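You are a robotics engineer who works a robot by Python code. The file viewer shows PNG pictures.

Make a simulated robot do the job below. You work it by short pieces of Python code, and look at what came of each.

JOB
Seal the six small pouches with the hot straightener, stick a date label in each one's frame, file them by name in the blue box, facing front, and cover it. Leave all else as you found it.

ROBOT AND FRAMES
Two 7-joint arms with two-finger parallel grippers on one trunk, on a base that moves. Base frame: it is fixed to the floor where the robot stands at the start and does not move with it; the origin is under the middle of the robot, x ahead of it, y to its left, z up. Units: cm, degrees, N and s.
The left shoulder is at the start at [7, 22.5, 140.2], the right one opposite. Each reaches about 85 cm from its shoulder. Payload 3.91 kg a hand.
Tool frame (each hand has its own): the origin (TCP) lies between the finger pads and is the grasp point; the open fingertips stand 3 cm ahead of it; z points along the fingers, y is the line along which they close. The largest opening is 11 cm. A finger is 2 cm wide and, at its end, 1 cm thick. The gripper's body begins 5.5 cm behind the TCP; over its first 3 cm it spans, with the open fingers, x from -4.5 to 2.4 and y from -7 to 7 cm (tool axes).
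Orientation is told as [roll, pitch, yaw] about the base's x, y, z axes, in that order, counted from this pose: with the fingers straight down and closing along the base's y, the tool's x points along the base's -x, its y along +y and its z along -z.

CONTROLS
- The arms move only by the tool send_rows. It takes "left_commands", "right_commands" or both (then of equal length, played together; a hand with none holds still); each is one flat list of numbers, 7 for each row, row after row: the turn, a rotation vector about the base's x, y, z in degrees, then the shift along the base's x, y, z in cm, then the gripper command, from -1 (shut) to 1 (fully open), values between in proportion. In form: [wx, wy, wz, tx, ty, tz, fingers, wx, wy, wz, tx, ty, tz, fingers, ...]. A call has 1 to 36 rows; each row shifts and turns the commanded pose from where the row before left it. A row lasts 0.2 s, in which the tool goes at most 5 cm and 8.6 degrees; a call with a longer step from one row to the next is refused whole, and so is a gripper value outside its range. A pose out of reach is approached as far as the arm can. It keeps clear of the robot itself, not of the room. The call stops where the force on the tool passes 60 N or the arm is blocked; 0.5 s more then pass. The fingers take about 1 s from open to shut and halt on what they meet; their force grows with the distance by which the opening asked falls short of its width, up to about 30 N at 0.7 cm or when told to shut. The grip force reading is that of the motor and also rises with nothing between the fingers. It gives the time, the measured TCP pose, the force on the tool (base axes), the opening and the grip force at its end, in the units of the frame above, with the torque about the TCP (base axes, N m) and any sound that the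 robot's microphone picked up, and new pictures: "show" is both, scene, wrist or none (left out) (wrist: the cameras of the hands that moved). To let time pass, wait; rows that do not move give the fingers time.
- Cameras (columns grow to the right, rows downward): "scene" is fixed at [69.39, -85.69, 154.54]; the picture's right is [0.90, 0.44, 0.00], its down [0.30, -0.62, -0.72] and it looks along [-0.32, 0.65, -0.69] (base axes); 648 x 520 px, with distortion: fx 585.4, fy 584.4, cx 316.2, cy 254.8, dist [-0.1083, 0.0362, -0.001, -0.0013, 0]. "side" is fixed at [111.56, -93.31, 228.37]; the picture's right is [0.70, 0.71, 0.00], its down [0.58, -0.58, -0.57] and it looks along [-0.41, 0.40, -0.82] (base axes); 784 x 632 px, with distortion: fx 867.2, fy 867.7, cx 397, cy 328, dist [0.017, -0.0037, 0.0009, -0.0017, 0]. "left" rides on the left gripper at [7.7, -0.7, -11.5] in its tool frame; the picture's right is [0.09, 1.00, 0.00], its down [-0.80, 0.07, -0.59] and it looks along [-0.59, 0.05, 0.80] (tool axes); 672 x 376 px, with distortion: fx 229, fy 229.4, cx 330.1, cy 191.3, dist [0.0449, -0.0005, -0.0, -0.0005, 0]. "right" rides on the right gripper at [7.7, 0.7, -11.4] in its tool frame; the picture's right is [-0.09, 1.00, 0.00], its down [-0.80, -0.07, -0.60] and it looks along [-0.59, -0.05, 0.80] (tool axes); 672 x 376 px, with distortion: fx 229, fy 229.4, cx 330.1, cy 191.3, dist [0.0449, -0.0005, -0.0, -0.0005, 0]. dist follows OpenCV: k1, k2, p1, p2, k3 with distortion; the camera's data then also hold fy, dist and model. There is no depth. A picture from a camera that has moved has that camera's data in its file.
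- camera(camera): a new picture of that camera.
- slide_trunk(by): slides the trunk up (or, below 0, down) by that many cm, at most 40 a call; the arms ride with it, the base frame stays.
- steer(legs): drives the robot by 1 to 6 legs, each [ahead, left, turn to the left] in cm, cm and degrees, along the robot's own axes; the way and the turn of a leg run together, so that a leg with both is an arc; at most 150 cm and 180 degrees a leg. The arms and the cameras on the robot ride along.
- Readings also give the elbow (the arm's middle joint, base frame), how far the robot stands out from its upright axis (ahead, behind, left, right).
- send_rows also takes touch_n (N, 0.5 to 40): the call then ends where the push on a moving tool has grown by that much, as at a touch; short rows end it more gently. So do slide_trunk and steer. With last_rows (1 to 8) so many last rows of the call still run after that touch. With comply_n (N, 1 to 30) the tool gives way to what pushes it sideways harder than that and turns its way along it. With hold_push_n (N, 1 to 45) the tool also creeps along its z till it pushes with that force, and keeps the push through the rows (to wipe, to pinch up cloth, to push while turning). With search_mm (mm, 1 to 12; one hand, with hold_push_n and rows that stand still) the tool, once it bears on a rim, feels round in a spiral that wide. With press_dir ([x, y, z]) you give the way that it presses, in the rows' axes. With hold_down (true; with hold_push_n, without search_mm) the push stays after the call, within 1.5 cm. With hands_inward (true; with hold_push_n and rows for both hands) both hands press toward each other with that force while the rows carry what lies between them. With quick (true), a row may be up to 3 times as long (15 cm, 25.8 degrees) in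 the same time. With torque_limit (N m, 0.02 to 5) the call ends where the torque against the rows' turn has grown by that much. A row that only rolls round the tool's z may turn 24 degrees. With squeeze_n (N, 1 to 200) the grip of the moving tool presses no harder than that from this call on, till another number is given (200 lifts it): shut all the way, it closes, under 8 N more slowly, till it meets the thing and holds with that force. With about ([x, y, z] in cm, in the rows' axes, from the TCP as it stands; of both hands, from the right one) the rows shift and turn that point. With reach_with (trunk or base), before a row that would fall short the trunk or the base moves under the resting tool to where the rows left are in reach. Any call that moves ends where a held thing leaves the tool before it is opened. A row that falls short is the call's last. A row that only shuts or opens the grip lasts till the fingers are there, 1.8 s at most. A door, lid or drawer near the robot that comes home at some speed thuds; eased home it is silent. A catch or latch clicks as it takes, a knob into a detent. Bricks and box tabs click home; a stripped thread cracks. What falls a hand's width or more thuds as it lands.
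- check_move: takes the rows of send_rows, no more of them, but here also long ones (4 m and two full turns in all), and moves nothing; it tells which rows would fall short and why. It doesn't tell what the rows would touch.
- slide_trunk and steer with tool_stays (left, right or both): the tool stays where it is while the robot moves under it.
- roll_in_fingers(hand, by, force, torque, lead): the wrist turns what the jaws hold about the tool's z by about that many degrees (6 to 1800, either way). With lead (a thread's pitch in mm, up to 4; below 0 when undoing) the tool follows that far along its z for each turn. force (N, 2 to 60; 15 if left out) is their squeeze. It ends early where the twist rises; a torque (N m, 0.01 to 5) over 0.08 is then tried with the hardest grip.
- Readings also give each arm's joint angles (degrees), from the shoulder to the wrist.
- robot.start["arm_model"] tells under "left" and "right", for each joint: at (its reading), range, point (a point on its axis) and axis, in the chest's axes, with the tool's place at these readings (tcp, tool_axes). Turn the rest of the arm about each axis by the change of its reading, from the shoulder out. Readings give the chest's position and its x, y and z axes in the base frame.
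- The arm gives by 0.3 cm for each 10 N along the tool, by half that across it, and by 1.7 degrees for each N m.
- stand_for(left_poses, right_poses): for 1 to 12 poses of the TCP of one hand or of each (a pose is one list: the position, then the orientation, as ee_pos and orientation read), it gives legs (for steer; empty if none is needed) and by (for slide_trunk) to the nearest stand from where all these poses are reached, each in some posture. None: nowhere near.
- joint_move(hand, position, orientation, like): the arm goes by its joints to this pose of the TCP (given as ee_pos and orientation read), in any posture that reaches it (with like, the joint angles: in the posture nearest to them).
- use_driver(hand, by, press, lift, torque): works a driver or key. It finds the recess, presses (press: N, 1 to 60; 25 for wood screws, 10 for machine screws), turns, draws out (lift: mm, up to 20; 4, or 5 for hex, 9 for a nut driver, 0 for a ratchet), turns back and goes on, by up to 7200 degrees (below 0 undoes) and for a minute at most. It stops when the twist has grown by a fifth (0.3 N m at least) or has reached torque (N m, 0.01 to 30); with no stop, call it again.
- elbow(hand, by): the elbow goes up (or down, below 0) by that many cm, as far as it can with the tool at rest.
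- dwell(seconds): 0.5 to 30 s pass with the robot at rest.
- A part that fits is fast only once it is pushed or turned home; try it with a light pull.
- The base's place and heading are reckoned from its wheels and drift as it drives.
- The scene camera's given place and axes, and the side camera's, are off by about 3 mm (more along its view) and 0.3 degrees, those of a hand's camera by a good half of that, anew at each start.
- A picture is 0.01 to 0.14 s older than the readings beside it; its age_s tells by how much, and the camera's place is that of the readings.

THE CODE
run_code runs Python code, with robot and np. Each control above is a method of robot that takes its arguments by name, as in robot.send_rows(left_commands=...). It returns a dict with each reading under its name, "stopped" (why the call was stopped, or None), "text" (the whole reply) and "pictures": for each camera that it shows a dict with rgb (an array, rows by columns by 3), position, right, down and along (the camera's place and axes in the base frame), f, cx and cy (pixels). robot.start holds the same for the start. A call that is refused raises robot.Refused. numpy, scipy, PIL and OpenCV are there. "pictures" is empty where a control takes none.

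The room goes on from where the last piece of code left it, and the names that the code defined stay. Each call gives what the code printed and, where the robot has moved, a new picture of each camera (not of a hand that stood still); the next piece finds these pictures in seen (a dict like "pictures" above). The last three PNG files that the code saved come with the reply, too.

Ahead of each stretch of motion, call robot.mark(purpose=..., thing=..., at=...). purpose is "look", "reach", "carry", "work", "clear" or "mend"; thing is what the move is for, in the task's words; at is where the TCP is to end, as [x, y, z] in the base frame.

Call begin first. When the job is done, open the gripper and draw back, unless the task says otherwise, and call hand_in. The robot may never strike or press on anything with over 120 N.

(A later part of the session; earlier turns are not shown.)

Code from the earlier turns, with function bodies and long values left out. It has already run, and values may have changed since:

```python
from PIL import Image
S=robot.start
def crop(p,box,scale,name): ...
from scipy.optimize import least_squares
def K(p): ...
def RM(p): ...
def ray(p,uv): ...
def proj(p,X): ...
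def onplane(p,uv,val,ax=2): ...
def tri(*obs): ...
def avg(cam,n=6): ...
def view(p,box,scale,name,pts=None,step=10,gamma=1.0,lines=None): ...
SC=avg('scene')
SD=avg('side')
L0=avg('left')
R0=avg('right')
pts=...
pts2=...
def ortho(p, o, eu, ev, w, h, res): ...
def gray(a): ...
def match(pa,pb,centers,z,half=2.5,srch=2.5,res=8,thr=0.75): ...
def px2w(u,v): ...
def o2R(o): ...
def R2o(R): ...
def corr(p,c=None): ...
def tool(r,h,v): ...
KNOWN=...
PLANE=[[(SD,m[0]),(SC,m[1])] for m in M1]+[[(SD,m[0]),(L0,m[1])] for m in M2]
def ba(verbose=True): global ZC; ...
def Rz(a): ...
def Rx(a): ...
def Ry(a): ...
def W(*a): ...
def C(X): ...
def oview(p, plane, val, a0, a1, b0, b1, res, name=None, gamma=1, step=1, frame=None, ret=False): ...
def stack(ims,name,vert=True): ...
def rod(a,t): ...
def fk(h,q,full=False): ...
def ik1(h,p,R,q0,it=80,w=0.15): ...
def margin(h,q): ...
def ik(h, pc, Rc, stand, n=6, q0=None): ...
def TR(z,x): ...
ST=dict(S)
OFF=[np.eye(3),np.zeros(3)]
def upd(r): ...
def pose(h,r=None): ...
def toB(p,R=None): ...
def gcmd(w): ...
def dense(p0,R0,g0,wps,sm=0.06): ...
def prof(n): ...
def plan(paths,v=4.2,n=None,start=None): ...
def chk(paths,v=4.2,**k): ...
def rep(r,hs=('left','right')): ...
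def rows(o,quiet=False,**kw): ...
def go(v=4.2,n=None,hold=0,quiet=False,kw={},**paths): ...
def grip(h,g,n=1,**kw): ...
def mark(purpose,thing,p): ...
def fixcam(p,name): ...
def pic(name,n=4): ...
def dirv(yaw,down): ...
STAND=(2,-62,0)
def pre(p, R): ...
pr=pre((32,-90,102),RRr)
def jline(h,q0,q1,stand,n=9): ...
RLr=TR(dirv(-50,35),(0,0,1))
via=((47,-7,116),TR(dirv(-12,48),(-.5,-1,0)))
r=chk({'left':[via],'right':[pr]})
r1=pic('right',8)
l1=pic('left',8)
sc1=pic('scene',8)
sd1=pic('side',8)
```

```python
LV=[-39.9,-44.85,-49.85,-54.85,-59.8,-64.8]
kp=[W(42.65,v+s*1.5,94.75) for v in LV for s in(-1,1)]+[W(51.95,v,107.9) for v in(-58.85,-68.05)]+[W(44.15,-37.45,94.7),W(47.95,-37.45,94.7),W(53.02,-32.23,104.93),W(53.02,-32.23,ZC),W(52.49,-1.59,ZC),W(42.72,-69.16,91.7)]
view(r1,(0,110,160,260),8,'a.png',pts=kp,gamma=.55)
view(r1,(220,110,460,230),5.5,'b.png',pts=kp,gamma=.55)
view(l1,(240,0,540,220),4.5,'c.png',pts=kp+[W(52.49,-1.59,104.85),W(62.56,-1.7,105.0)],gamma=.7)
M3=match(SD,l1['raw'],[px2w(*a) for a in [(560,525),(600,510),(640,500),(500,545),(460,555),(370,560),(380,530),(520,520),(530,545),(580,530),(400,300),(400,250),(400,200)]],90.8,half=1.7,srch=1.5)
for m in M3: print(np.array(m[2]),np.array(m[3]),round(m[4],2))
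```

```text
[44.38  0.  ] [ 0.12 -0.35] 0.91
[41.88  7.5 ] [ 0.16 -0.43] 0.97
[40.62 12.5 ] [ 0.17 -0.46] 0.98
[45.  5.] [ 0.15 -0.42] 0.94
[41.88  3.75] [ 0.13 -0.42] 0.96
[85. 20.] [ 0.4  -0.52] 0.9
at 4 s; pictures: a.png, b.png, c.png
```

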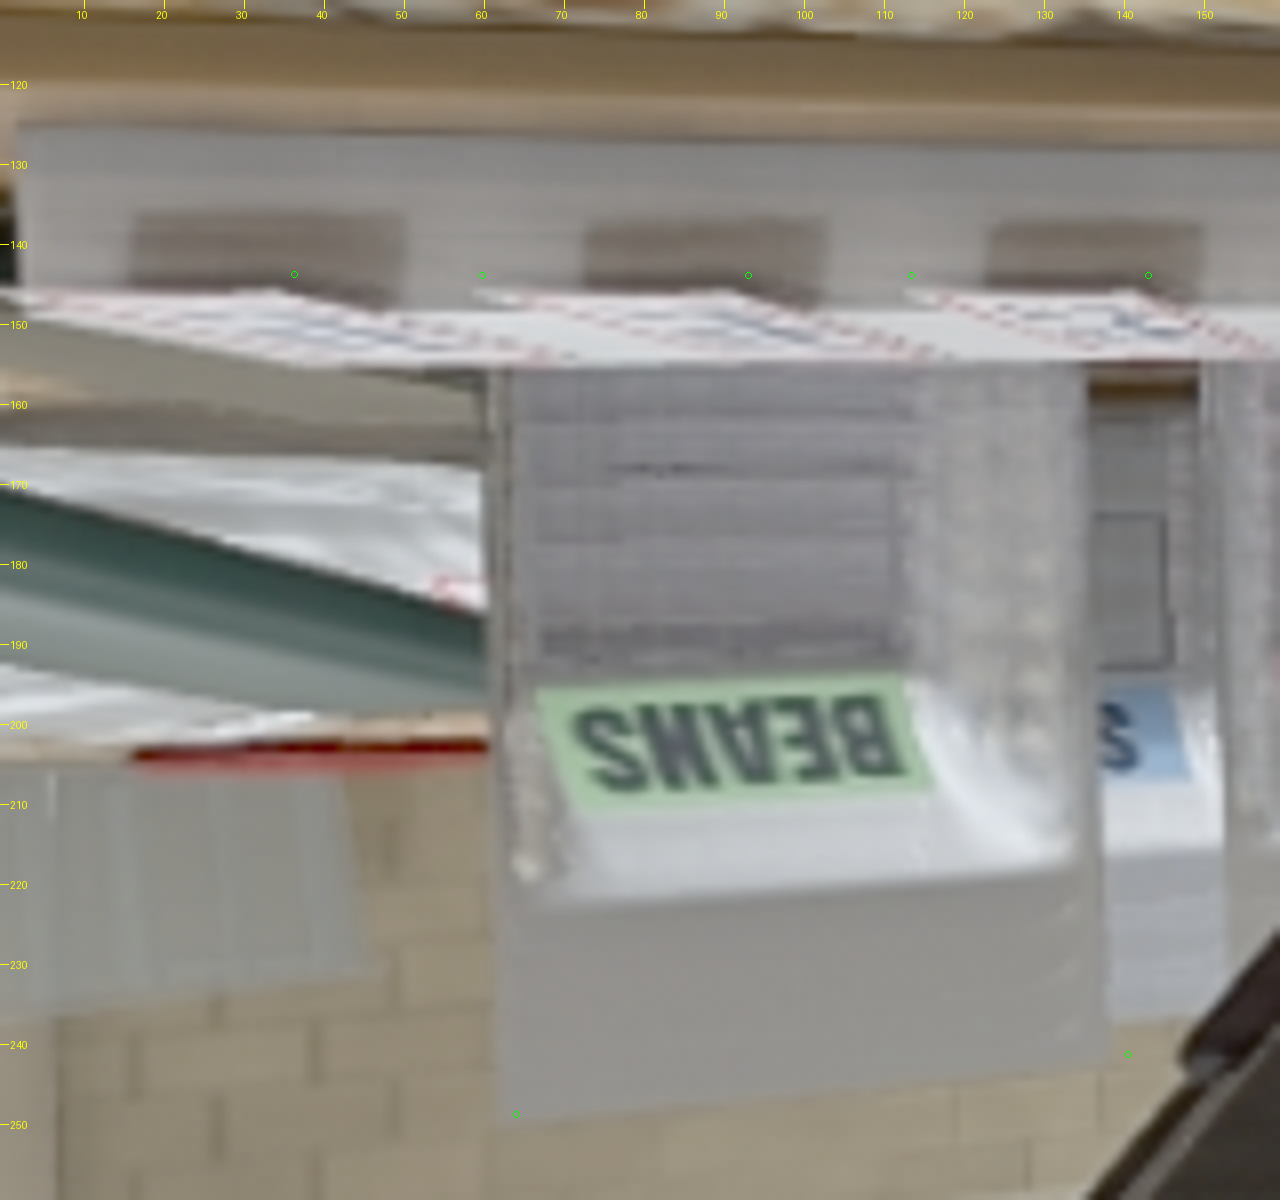

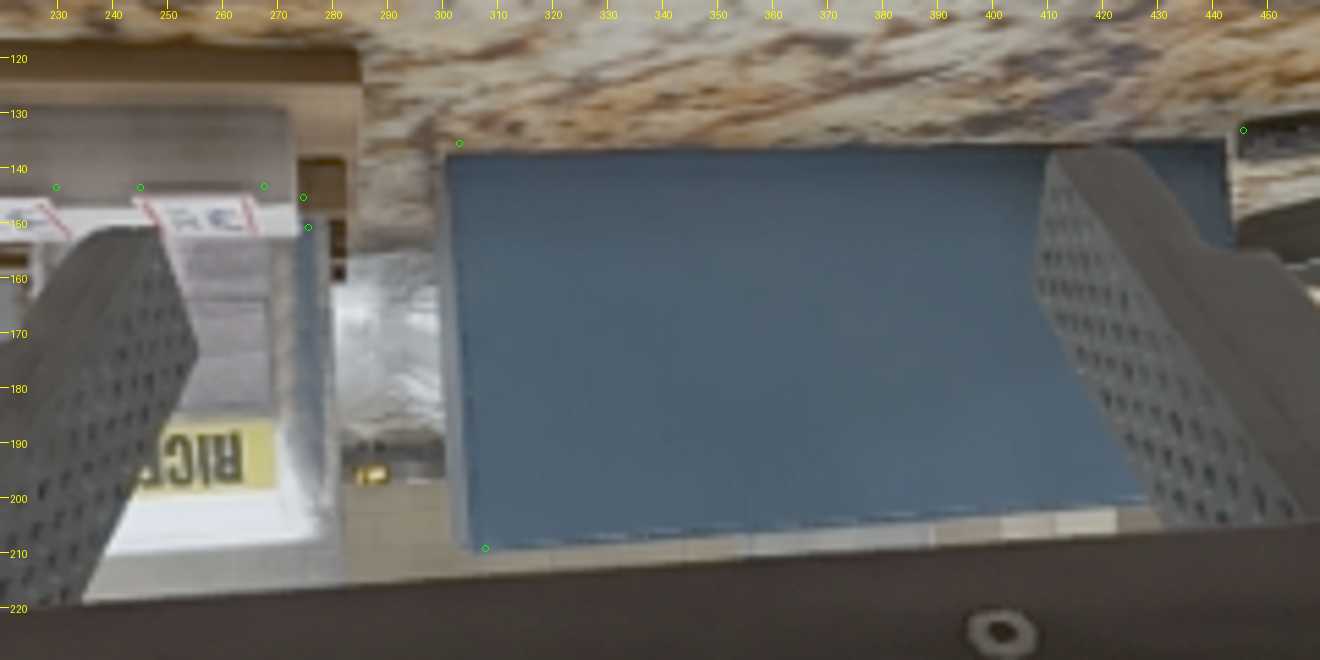

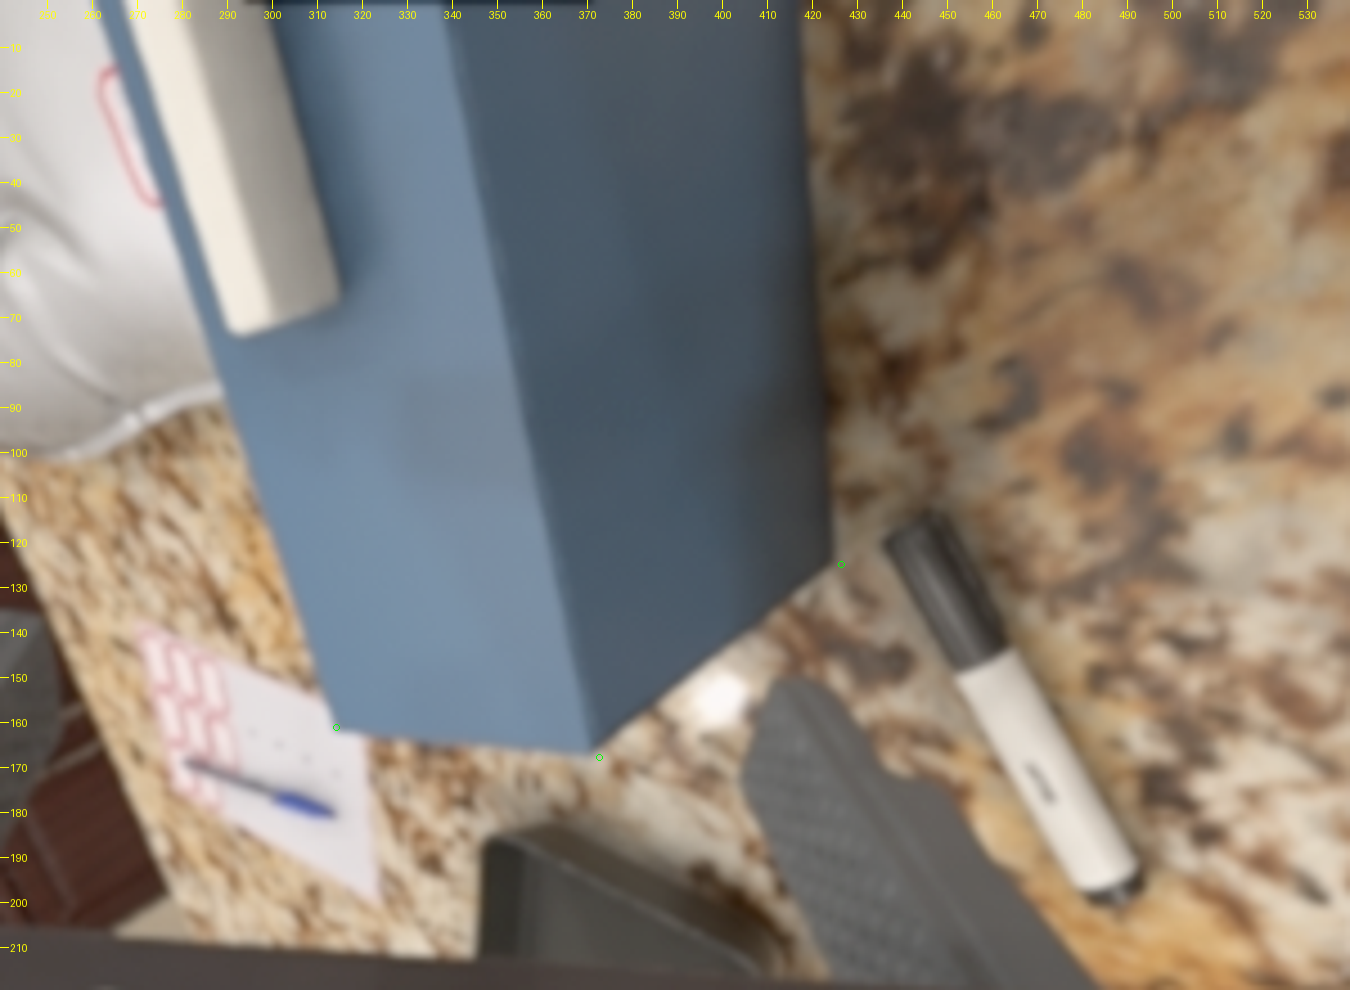

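```python
r1r,l1r=r1['raw'],l1['raw']
FREE=[[(SC,a),(SD,b)] for k,(a,b) in {**pts,**pts2}.items()]
keys=list({**pts,**pts2})
FREE[keys.index('lab1 fl')].append((r1r,(34.5,145.6)));FREE[keys.index('beans top')].append((r1r,(61.5,249.6)));FREE[keys.index('cov nl')].append((r1r,(305,210)))
FREE[keys.index('cov fl')].append((l1r,(371.5,167)));FREE[keys.index('cov fr')].append((l1r,(314.5,161.5)))
PLANE+=[[(SD,m[0]),(l1r,m[1])] for m in M3]
KNOWN+=[(r1r,(137.8,242.5),W(51.95,-58.85,107.9),1),(r1r,(90.5,145.6),W(42.65,-58.3,94.75),1),(r1r,(141,145.5),W(42.65,-53.35,94.75),1),(r1r,(243.8,145.3),W(42.65,-41.4,94.75),1),(r1r,(266,145),W(42.65,-38.4,94.75),1),(r1r,(300.5,137.5),W(53.02,-32.23,90.8),1),(r1r,(442.5,135),W(52.49,-1.59,90.8),1)]
KNOWN+=[(R0,uv,tool(S,'right',t),1.5) for uv,t in [((247.5,150.5),(1,-5.5,3)),((255.5,173.5),(-1,-5.5,3)),((410.5,136.5),(1,5.5,3)),((407.5,162.5),(-1,5.5,3))]]
KNOWN+=[(L0,uv,tool(S,'left',t),1.5) for uv,t in [((249,136.5),(1,-5.5,3)),((252,161),(-1,-5.5,3)),((411.5,150),(1,5.5,3)),((404.3,172),(-1,5.5,3))]]
M4=match(SD,R0,[W(41,v,0)[:2] for v in(-45,-50,-55,-60,-20,-15,-25)]+[W(45,v,0)[:2] for v in(-20,-15,-10)],90.8,half=1.2,srch=1.2,thr=.7)
for m in M4: print(np.array(m[2]),np.array(m[3]),round(m[4],2))
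PLANE+=[[(SD,m[0]),(R0,m[1])] for m in M4 if m[4]>.85]
ba()
sc,sd,l0,r0,r1,l1,sc1,sd1=[corr(p) for p in (SC,SD,L0,R0,r1,l1,sc1,sd1)]
for k,ob in zip(keys,FREE): X,e=tri(*[(corr(p),uv) for p,uv in ob]);print(k,C(X),e)
for pL,RL in [((52,-48,119),TR(dirv(-45,50),(0,0,-1))),((54,-48,119),TR(dirv(-60,50),(0,0,-1)))]:
    print(pre(pL,RL)[0],ik('left',pL,RL,STAND+(140,),5));chk({'left':[pre(pL,RL)]})
```

```text
[ 50.07 -34.62] [ 0.1  -0.73] 0.8
[ 51.2 -39.5] [-0.04 -0.84] 0.74
[ 53.45 -49.24] [-0.2  -0.75] 0.73
[ 44.45 -10.26] [ 0.11 -0.62] 0.96
[43.32 -5.39] [ 0.13 -0.68] 0.97
[48.35 -9.36] [ 0.12 -0.61] 0.97
[47.22 -4.49] [ 0.16 -0.64] 0.97
[46.1   0.38] [ 0.13 -0.6 ] 0.97
{'scene': array([-0.33, -0.09,  0.08, -0.02,  0.13,  0.17]), 'side': array([-0.02,  0.13,  0.  ,  0.01,  0.16,  0.18]), 'left': array([ 0.05, -0.42, -0.07, -0.15,  0.08, -0.22]), 'right': array([-0.31, -0.19,  0.06,  0.12,  0.05, -0.02])} 90.9035946646967 0.07180171701744559 0.5447054097809837
lab1 nl [ 42.8  -66.36  94.99] [0.16, 0.09]
lab1 fl [ 42.72 -63.33  94.87] [0.37, 0.25, 0.7]
ledge nl [ 44.3  -67.28  94.77] [0.23, 0.17]
ledge nr [ 48.04 -67.25  94.84] [0.11, 0.05]
ledge nrb [ 48.03 -67.42  92.42] [0.17, 0.09]
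board l [ 42.81 -69.17  91.57] [0.14, 0.11]
board r [ 63.55 -69.25  92.06] [0.18, 0.09]
beans top [ 52.02 -67.99 107.9 ] [0.62, 0.4, 0.42]
salt top [ 60.44 -68.08 107.91] [0.43, 0.27]
cov fl [ 52.49  -1.7  105.04] [0.29, 0.21, 0.17]
cov fr [ 62.53  -1.6  105.08] [0.31, 0.03, 0.34]
cov nl [ 53.06 -32.35 104.99] [0.75, 0.45, 0.87]
cov nr [ 63.1  -31.92 104.94] [0.14, 0.12]
[ 51.61   2.35 119.  ] (array([ 66.61,  63.52, -64.24, 121.1 , -59.24, -11.75,  94.24]), np.float64(1.7216555805852108e-14))
19 rows: left hand would fall short: row 10 (row 10: the arm would meet the robot's body; short by 0.3 cm and 4.0 degrees; another posture of the arm reaches the last pose; with reach_with the robot looks for a place from which the rows are in reach)
[ 53.56   1.9  119.  ] (array([ 63.46,  58.88, -58.24, 110.11, -63.82,  -0.08,  75.15]), np.float64(3.242254445968388e-14))
21 rows: every row is in reach
at 4 s; pictures: scene, side
```

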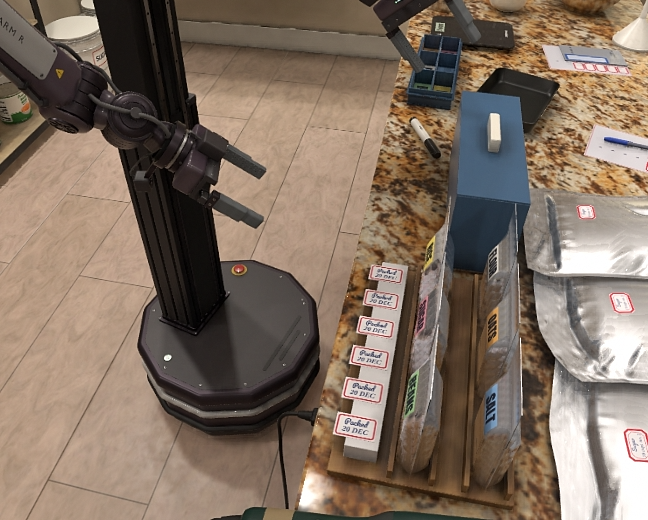

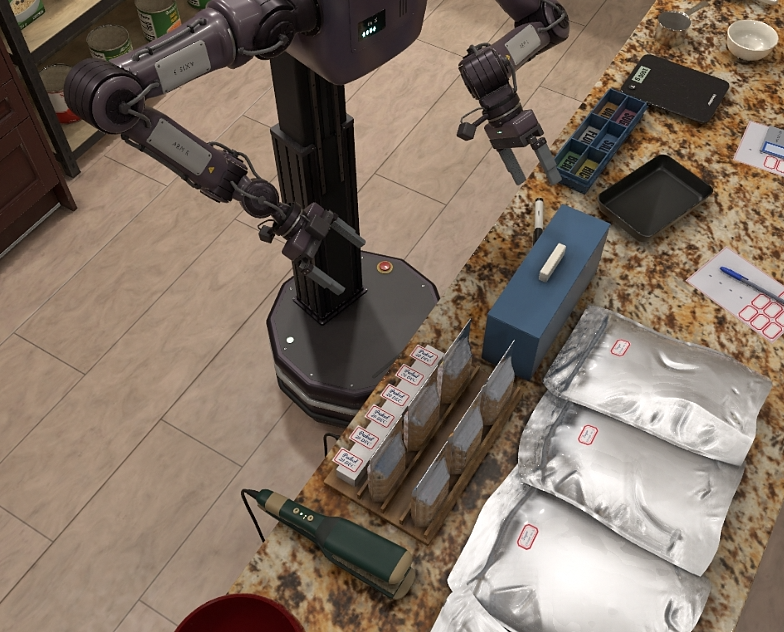

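```python
def leg_to(u,v,hd):
    x,y,h=ST['robot x, y, heading']; tgt=toB((u,v,0)); th=hd+13-np.degrees(np.arctan2(OFF[0][1,0],OFF[0][0,0])); dt=th-h
    d=Rz(h+dt/2).T@(tgt-np.array([x,y,0])); k=np.sinc(np.radians(dt)/2/np.pi)
    return [float(d[0]/k),float(d[1]/k),float(dt)]
lg=leg_to(*STAND);print(lg,ST['robot x, y, heading'])
mark('reach','hot straightener',(32,-90,102))
r=upd(robot.steer(legs=[lg]));rep(r);print(ST['robot x, y, heading'],C([*ST['robot x, y, heading'][:2],0]),ST['chest position'])
r2=pic('right',8);l2=pic('left',8);sc2=pic('scene',6);sd2=pic('side',6);ST2=dict(ST)
Image.fromarray(r2['rgb'][::-1,::-1]).resize((1344,752),Image.BICUBIC).save('a.png')
Image.fromarray(l2['rgb']).resize((1344,752),Image.BICUBIC).save('b.png')
```

```text
[9.27540360620598, -61.43455343395616, 13.0] [-0.24, -0.1, 0.0]
left p [ 49.91 -58.82 116.09] z [ 0.67  0.02 -0.74] x [-0.12 -0.98 -0.13] w 11.01 gf 0.0 F [-0.46  0.21 -0.5 ] M [ 0.    0.01 -0.04] q [ 35.  28. -66. 124.  34. -97. 115.]
right p [ 32.01 -90.79 102.01] z [ 0.7   0.37 -0.62] x [-0.54 -0.29 -0.79] w 10.99 gf 0.0 F [1.11 0.36 0.3 ] M [-0.01  0.   -0.02] q [ -6.  98. -75. 132.  38.  -7.  52.]
time: 8.5 | stopped: None
[16.58, -60.66, 13.3] [  2.51 -62.83   0.  ] [16.9, -60.86, 140.3]
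at 8 s; pictures: scene, right, left, side, a.png, b.png
```

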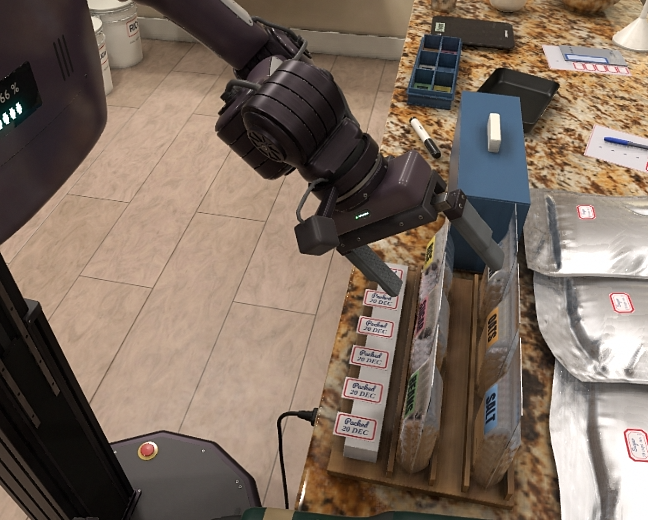

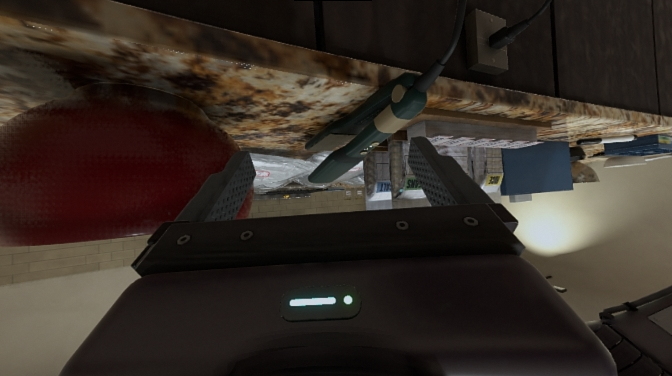

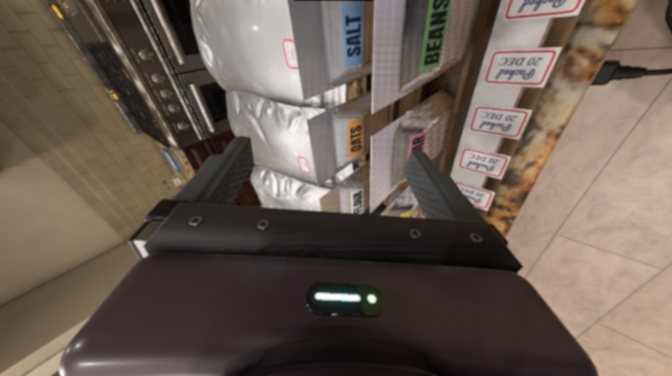

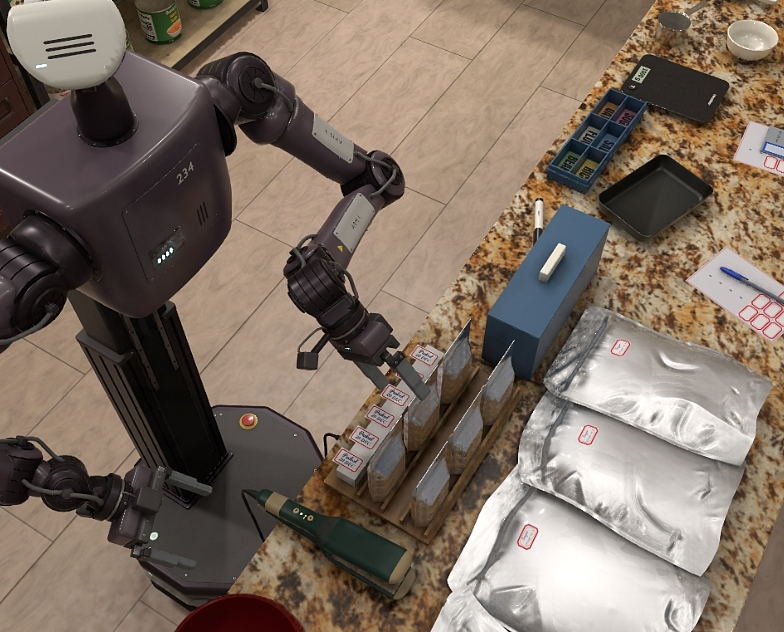

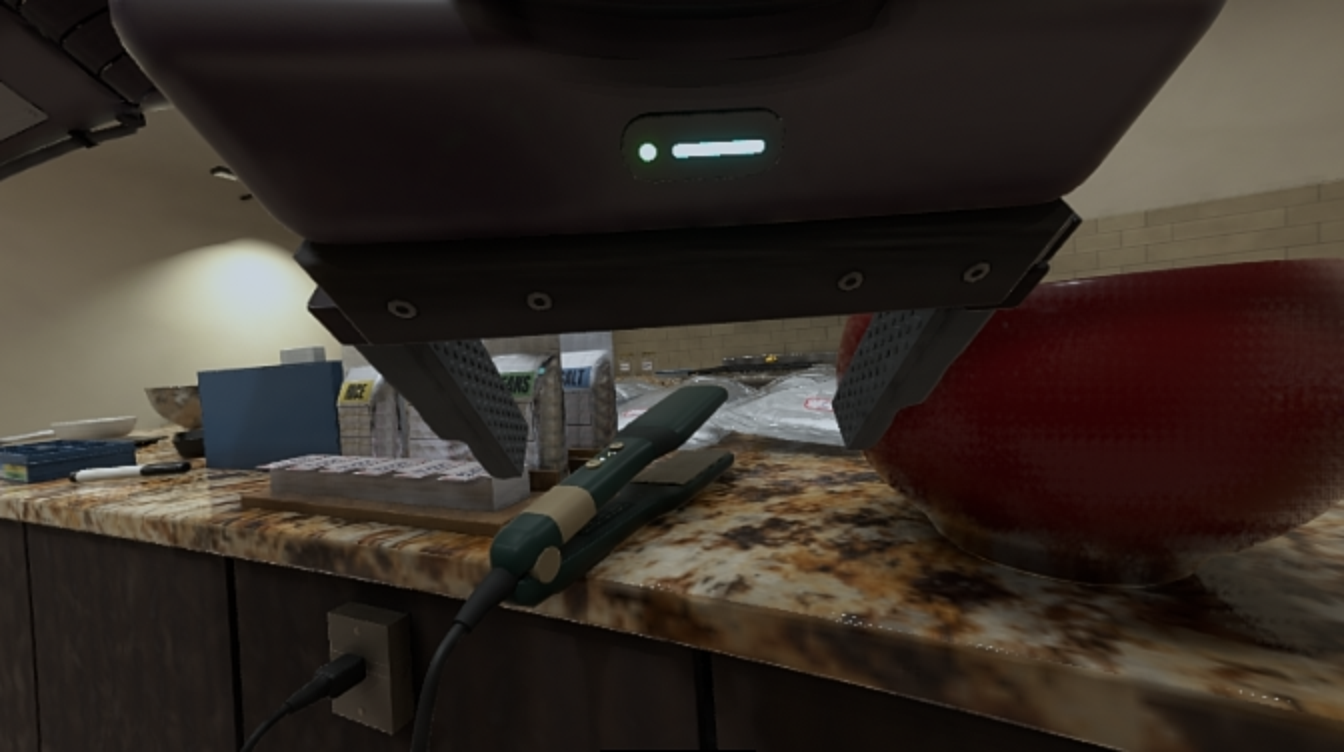

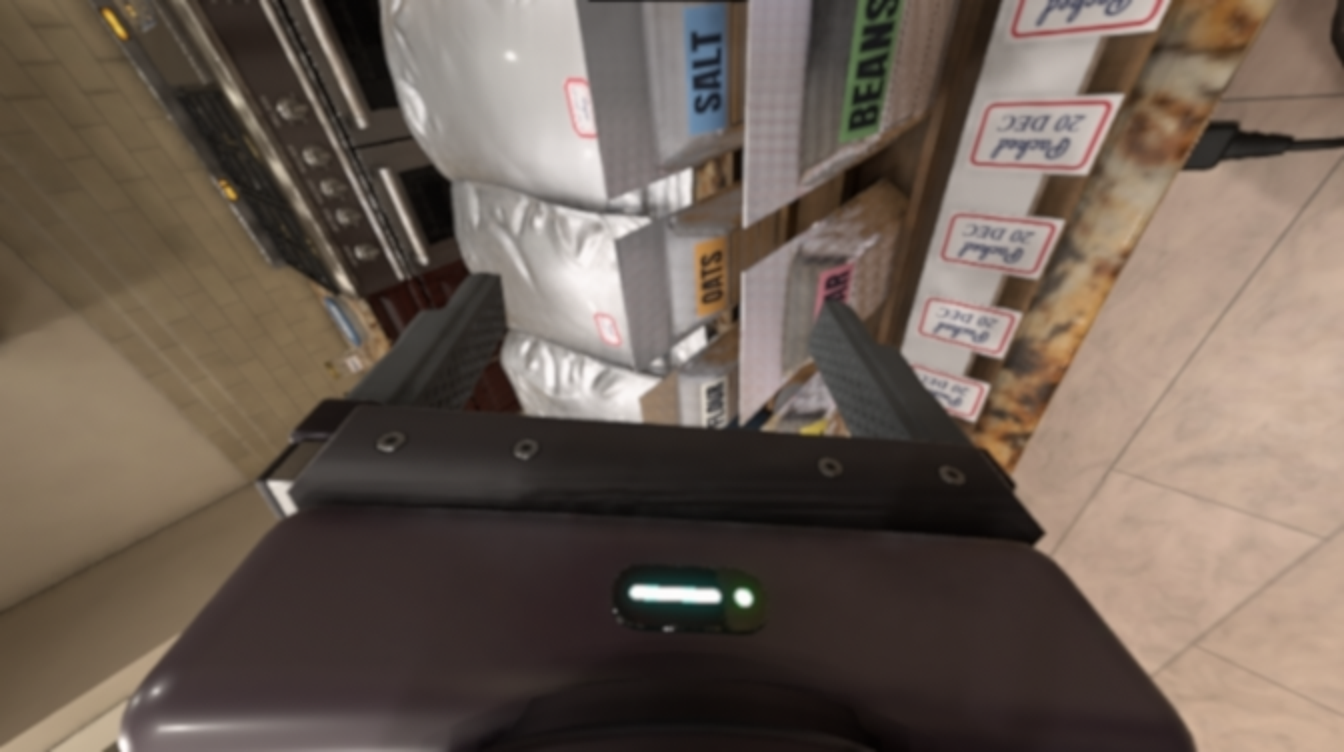

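```python
def recam(p): return fixcam(p['raw']['odo'],p['name'])
def setoff(x):
    c=W(50,-50,0); OFF[0]=Rz(x[2]); OFF[1]=c-OFF[0]@c+np.array([x[0],x[1],x[3] if len(x)>3 else 0])
def relocate(obs,x0=(0,0,0,0),sig=(2,2,1,.1)):
    def res(x):
        setoff(x);cache={}
        r=list((np.array(x)-x0)/sig)
        for p,uv,X,s in obs:
            if id(p) not in cache: cache[id(p)]=recam(p) if p['name'] in('left','right') else p
            r+=list((proj(cache[id(p)],X() if callable(X) else X)[0]-uv)/s)
        return np.array(r)
    s=least_squares(res,np.array(x0,float),loss='soft_l1');setoff(s.x);print('off',s.x,'res',s.fun[4:].round(1));return s.x
obs=[]
for m in match(sd,l2,[W(45.2,v,0)[:2] for v in LV],94.85,half=2.2,srch=1.5,res=12,thr=.5):
    print(C([*m[2],0]),np.array(m[3]),m[4]); obs.append((l2,m[1],np.array([*m[2],94.85]),.7))
for m in match(sd,r2,[W(u,v,0)[:2] for u in(43,46,49) for v in (-83,-86)],90.9,half=2,srch=1.5,res=8,thr=.6):
    print('r',C([*m[2],0]),np.array(m[3]),m[4]); obs.append((r2,m[1],np.array([*m[2],90.9]),.7))
PU=[52.02,60.42];PV=[-41.2,-52.33,-63.45];ZT=107.9
fl=[W(u,v+s*4.6,ZT) for u in PU for v in PV for s in(-1,1)]
view(l2,(280,0,580,220),4.5,'a.png',pts=fl+[W(42.72,v+s*1.5,94.87) for v in LV for s in(-1,1)])
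view(r2,(290,50,590,220),4.5,'b.png',pts=fl+[W(53.06,-32.3,105),W(53.06,-32.3,90.9),W(52.49,-1.65,105),W(52.49,-1.65,90.9),W(44.3,-67.28,94.8),W(42.81,-69.17,91.8)],gamma=.55)
```

```text
[ 45.2  -49.85   0.  ] [ 0.31 -1.16] 0.83511704
[ 45.2  -54.85   0.  ] [ 0.29 -1.18] 0.84517384
[ 45.2 -59.8   0. ] [ 0.27 -1.21] 0.8434572
r [ 43. -83.   0.] [ 0.36 -1.11] 0.88524127
r [ 43. -86.   0.] [ 0.33 -1.1 ] 0.95893687
r [ 46. -83.   0.] [ 0.26 -1.16] 0.9499737
r [ 46. -86.   0.] [ 0.28 -1.08] 0.953495
r [ 49. -83.   0.] [ 0.23 -1.17] 0.94779664
r [ 49. -86.   0.] [ 0.24 -1.12] 0.9731447
at 8 s; pictures: a.png, b.png
```

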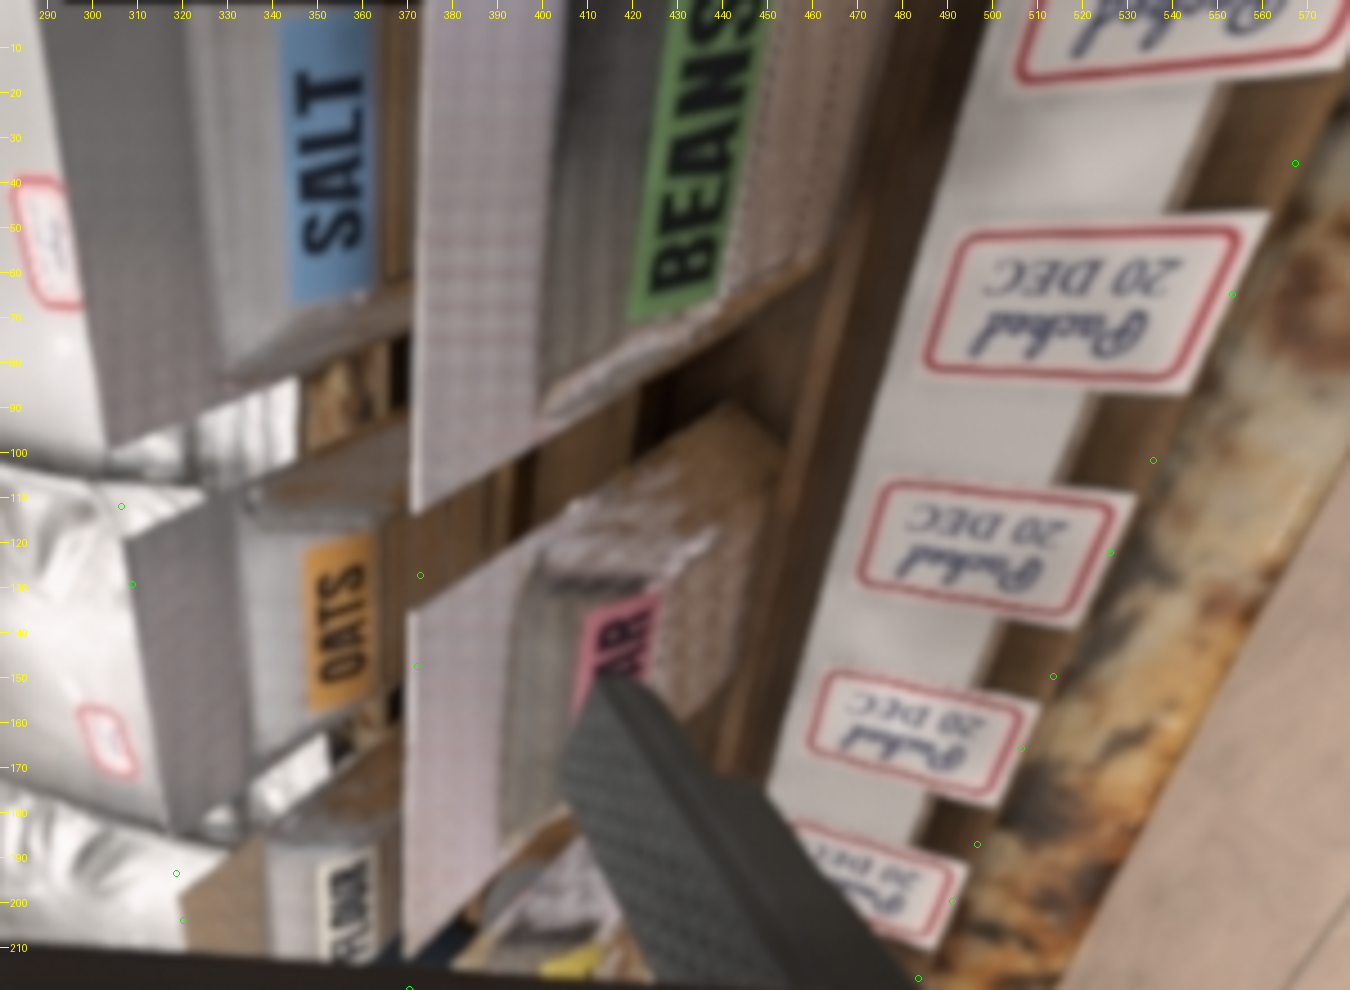

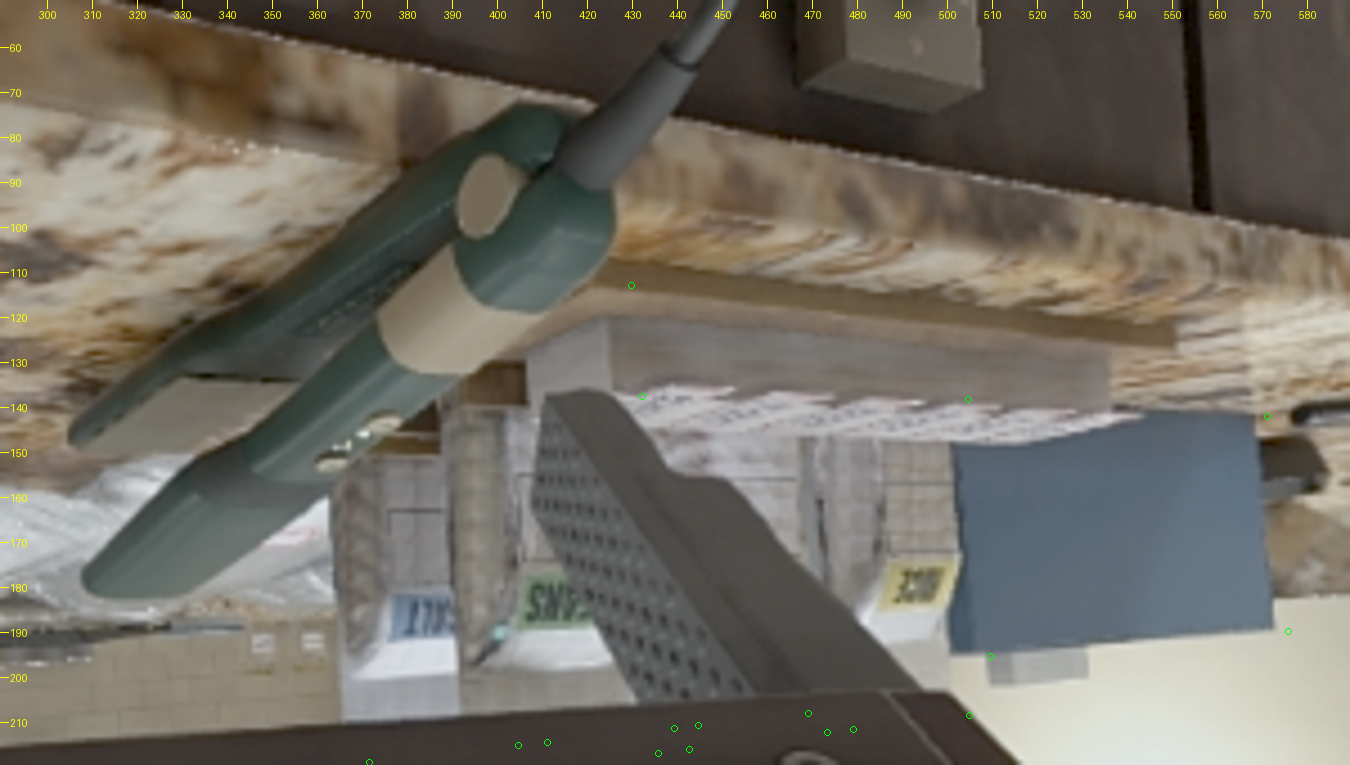

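```python
obs+=[(l2,(371.5,114),W(PU[0],PV[2]+4.6,ZT),1),(l2,(370.5,135.3),W(PU[0],PV[1]-4.6,ZT),1),(l2,(369,212.5),W(PU[0],PV[1]+4.6,ZT),1),(l2,(303.7,99.5),W(PU[1],PV[2]+4.6,ZT),1),(l2,(306.7,119.3),W(PU[1],PV[1]-4.6,ZT),1),
 (r2,(572.5,189),W(52.49,-1.65,105),1),(r2,(568,142),W(52.49,-1.65,90.9),1)]
XO=relocate(obs)
l2,r2=recam(l2),recam(r2)
print('hinge disc',[ (C(x[0]),x[1]) for x in [tri((r2,(397.5,93)),(sd,(261,507.5)))]])
for nm,a,b in [('btn rear',(375,143.5),(295.5,510.3)),('btn front',(364,151.8),(310,517.5)),('relief end',(441,61.5),(243,490.5)),('plate rear right',(329,133.3),(331.5,555.5)),('plate front right',(310.5,148.5),(392.5,593.5))]:
    X,e=tri((r2,a),(sd,b));print(nm,C(X),e)
stack([oview(r2,'v',v,30,68,103,88,34,gamma=.5) for v in(-79.3,-80.2)],'a.png')
```

```text
off [-0.32  1.19  0.19 -0.06] res [-0.2  0.2 -0.3  0.3 -0.7  0.7  0.5 -0.2  0.  -0.2  0.   0.4 -0.7  0.1 -0.2  0.5 -0.6  0.3  1.3 -0.7  1.6 -0.2  1.  -0.9  0.4  0.5  0.2 -0.9  0.2
  1.3 -0.   0.4]
hinge disc [(array([ 37.2 , -78.98,  92.89]), [0.14, 0.05])]
btn rear [ 43.49 -77.35  96.32] [0.21, 0.13]
btn front [ 46.32 -77.2   96.76] [0.02, 0.03]
relief end [ 32.66 -78.14  92.28] [2.32, 1.08]
plate rear right [ 51.82 -79.58  92.77] [1.07, 1.04]
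plate front right [ 63.18 -78.93  92.43] [1.53, 2.11]
at 8 s; pictures: a.png
```

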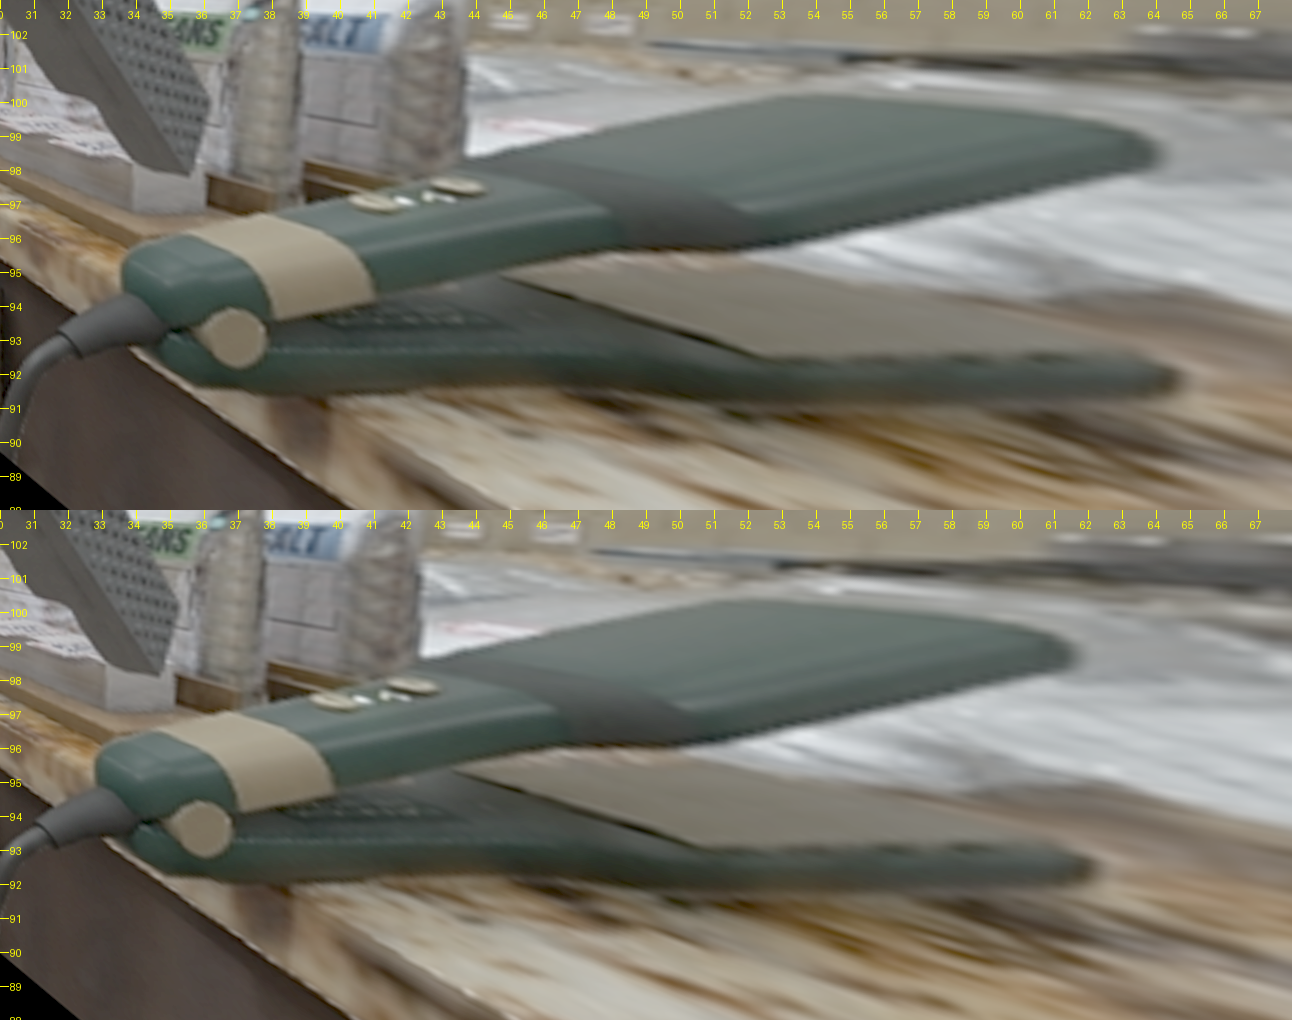

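```python
for uv in [(263,542),(277,524),(293,502),(250,559)]: print('edge sd',C(onplane(sd,uv,90.9)))
for uv in [(378,87),(350,82.5),(320,76.5)]: print('edge r2',C(onplane(r2,uv,90.9)))
# gripper housing outline in the tool frame
Rt=o2R(S['right_orientation']);pt=np.array(S['right_ee_pos'])
for uv in [(162,221),(488,203),(130,267),(525,247),(125,285),(535,262),(60,370),(615,360)]:
    d=Rt.T@ray(r0,uv);o=Rt.T@(r0['position']-pt);print(uv,o+d*(2.4-o[0])/d[0])
STAND=(2.3,-61.6,0.5)
print(C(OFF[0]@np.array([*ST['robot x, y, heading'][:2],0])+OFF[1]))
AL=8
Rpick=TR(dirv(0.5,AL),(0,0,-1));ppick=np.array([36.75,-77.4,91.9])
H0=np.array([37.2,-77.4,92.9]);RS0=Rz(0.5)   # straightener frame: a,w,n
G_R=RS0.T@Rpick;G_p=RS0.T@(ppick-H0)
def hand_of(H,RS): return H+RS@G_p,RS@G_R
def sealpose(u,v,t,d,off=0,lift=0,yaw=0):
    a=Rz(yaw)@dirv(90,t);n=Rz(yaw)@np.array([-1.,0,0]);RS=np.array([a,np.cross(n,a),n]).T
    c=np.array([u+off,v,ZT-d+2.3/np.cos(np.radians(t))+lift]);return c-20.35*a,RS,c
for u in PU:
  for v in (PV[0],PV[2]):
    H,RS,c=sealpose(u,v,12,2.8);p,R=hand_of(H,RS);q,e=ik('right',p,R,STAND+(140.3,),4)
    q2,e2=ik('left',c+[0,0,1],TR(dirv(-90,52),(0,0,-1)),STAND+(140.3,),4)
    print(p,q.round(),round(e,1),round(margin('right',q)),'| L',q2.round(),round(e2,1),round(margin('left',q2)))
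pre1=(np.array([30.0,-77.6,95.5]),TR(dirv(0.5,16),(0,0,-1)),gcmd(6.5))
chk({'right':[((29.5,-81,101),TR(dirv(8,26),(0,0,-1)),gcmd(7.5)),pre1,(ppick,Rpick)]})
```

```text
edge sd [ 40.43 -83.05  90.9 ]
edge sd [ 40.49 -79.33  90.9 ]
edge sd [ 40.42 -74.75  90.9 ]
edge sd [ 40.4  -86.46  90.9 ]
edge r2 [ 40.1  -79.03  90.9 ]
edge r2 [ 40.2  -82.59  90.9 ]
edge r2 [ 40.12 -86.06  90.9 ]
(162, 221) [ 2.4  -5.74 -5.38]
(488, 203) [ 2.4   5.58 -5.55]
(130, 267) [ 2.4  -5.49 -7.31]
(525, 247) [ 2.4   5.52 -7.38]
(125, 285) [ 2.4  -5.2  -7.88]
(535, 262) [ 2.4   5.44 -7.85]
(60, 370) [ 2.4  -5.1  -9.69]
(615, 360) [ 2.4   5.32 -9.83]
[  2.51 -61.76  -0.06]
[ 53.02 -61.55 111.77] [ 32.  39. -45.  92. -43.  23. -57.] 0.0 41 | L [ 67.  58. -77.  90. -65.  21.  31.] 0.0 19
[ 53.02 -83.8  111.77] [ 54.  69. -80.  85. -20.  59. -46.] 0.0 56 | L [  89.   30. -110.   93.  -36.   16.   66.] 0.0 37
[ 61.42 -61.55 111.77] [ 52.  34. -64.  71. -35.  35. -52.] 0.0 49 | L [ 80.  43. -93.  66. -63.  32.  26.] 0.0 21
[ 61.42 -83.8  111.77] [ 61.  51. -78.  60. -38.  65. -58.] 0.0 46 | L [102. -23. 147.  60.  70.   3. 146.] 4.3 0
10 rows: every row is in reach
at 8 s; pictures: scene, side
```

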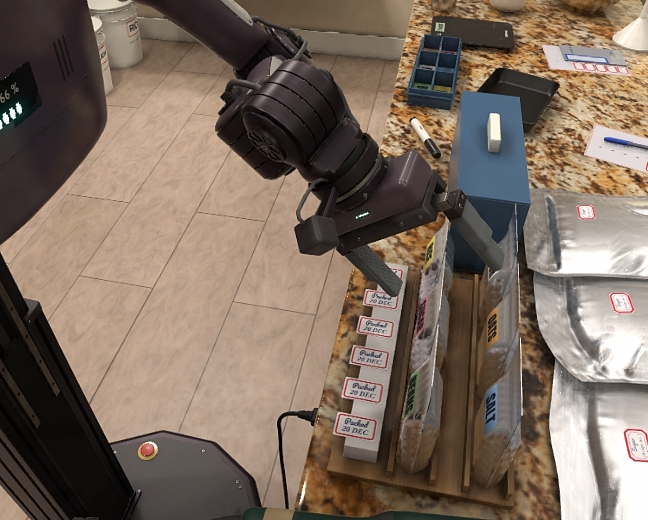

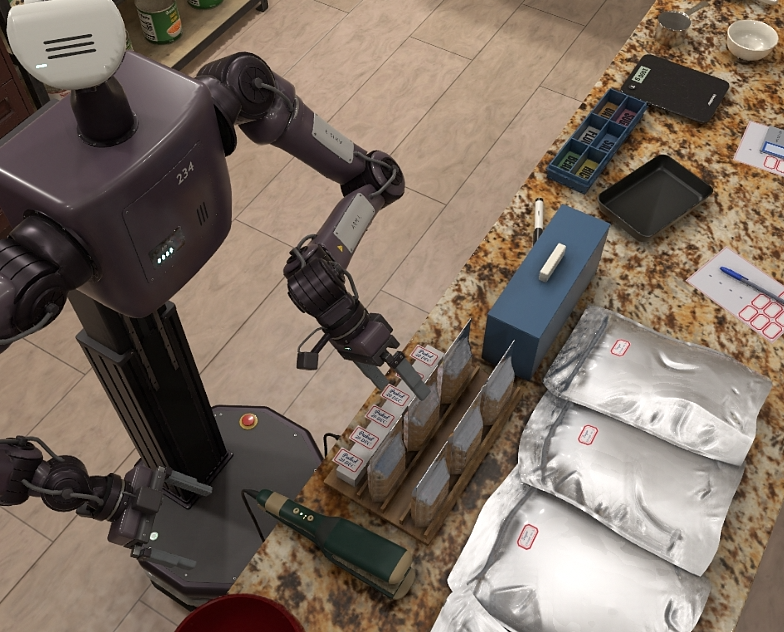

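```python
STAND=(2.5,-61.76,0.5)
for dn in (35,42,50,60,70):
  for u,v in ((PU[1],PV[2]),(PU[1],PV[0]),(PU[0],PV[0])):
    q2,e2=ik('left',(u,v+.5,108.8),TR(dirv(-90,dn),(0,0,-1)),STAND+(140.3,),q0=[89,30,-110,80,-46,16,56])
    q2,e2=ik1('left',*(lambda B:(B.T@(np.array((u,v+.5,108.8))-[STAND[0]+.6,STAND[1],140.3]),B.T@TR(dirv(-90,dn),(0,0,-1))))(Rz(STAND[2])),q2,100)
    print(dn,u,v,q2.round(),round(e2,1),round(margin('left',q2)))
for dn in (42,52):
    RL=TR(dirv(-90,dn),(0,0,-1))
    chk({'left':[((52,-56,119),TR(dirv(-50,48),(0,0,-1))),((52,-62,117),RL),((52,-63,109),RL),((52,-41,109),RL),((60.4,-41,109),RL),((60.4,-63,109),RL)]},v=5)
```

```text
35 60.42 -63.45 [ 69.  27. -82.  67. -47.  28.  41.] 0.0 37
35 60.42 -41.2 [ 76.  45. -94.  61. -54.  51.  24.] 0.0 30
35 52.02 -41.2 [ 66.  62. -83.  86. -51.  40.  29.] 0.0 33
42 60.42 -63.45 [ 73.  25. -85.  67. -50.  24.  43.] 0.0 34
42 60.42 -41.2 [ 79.  45. -95.  64. -56.  44.  26.] 0.0 28
42 52.02 -41.2 [ 70.  62. -85.  89. -54.  34.  31.] 0.0 30
50 60.42 -63.45 [ 77.  22. -89.  67. -54.  20.  46.] 0.0 30
50 60.42 -41.2 [ 83.  44. -97.  67. -59.  37.  28.] 0.0 25
50 52.02 -41.2 [ 75.  61. -89.  91. -58.  27.  33.] 0.0 26
60 60.42 -63.45 [ 83.  18. -95.  66. -58.  17.  51.] 0.0 26
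60 60.42 -41.2 [  87.   42. -101.   69.  -62.   29.   31.] 0.0 22
60 52.02 -41.2 [ 82.  58. -94.  94. -62.  19.  38.] 0.0 22
70 60.42 -63.45 [  89.   11. -102.   62.  -63.   17.   54.] 0.0 21
70 60.42 -41.2 [  91.   39. -105.   71.  -66.   22.   35.] 0.0 18
70 52.02 -41.2 [  88.   54. -100.   95.  -66.   13.   43.] 0.0 18
34 rows: left hand would fall short: row 10, 11, 12, 13, 14, 15, 16, 17, 18, 19, 20, 21, 23 (row 10: the arm would meet the robot's body; short by 0.2 cm and 8.0 degrees; another posture of the arm reaches the last pose; with reach_with the robot looks for a place from which the rows are in reach)
34 rows: left hand would fall short: row 10, 11, 12, 13, 14, 15, 16, 17, 18, 19, 20, 21, 23 (row 10: the arm would meet the robot's body; short by 0.2 cm and 8.0 degrees; another posture of the arm reaches the last pose; with reach_with the robot looks for a place from which the rows are in reach)
at 8 s; pictures: scene, side
```

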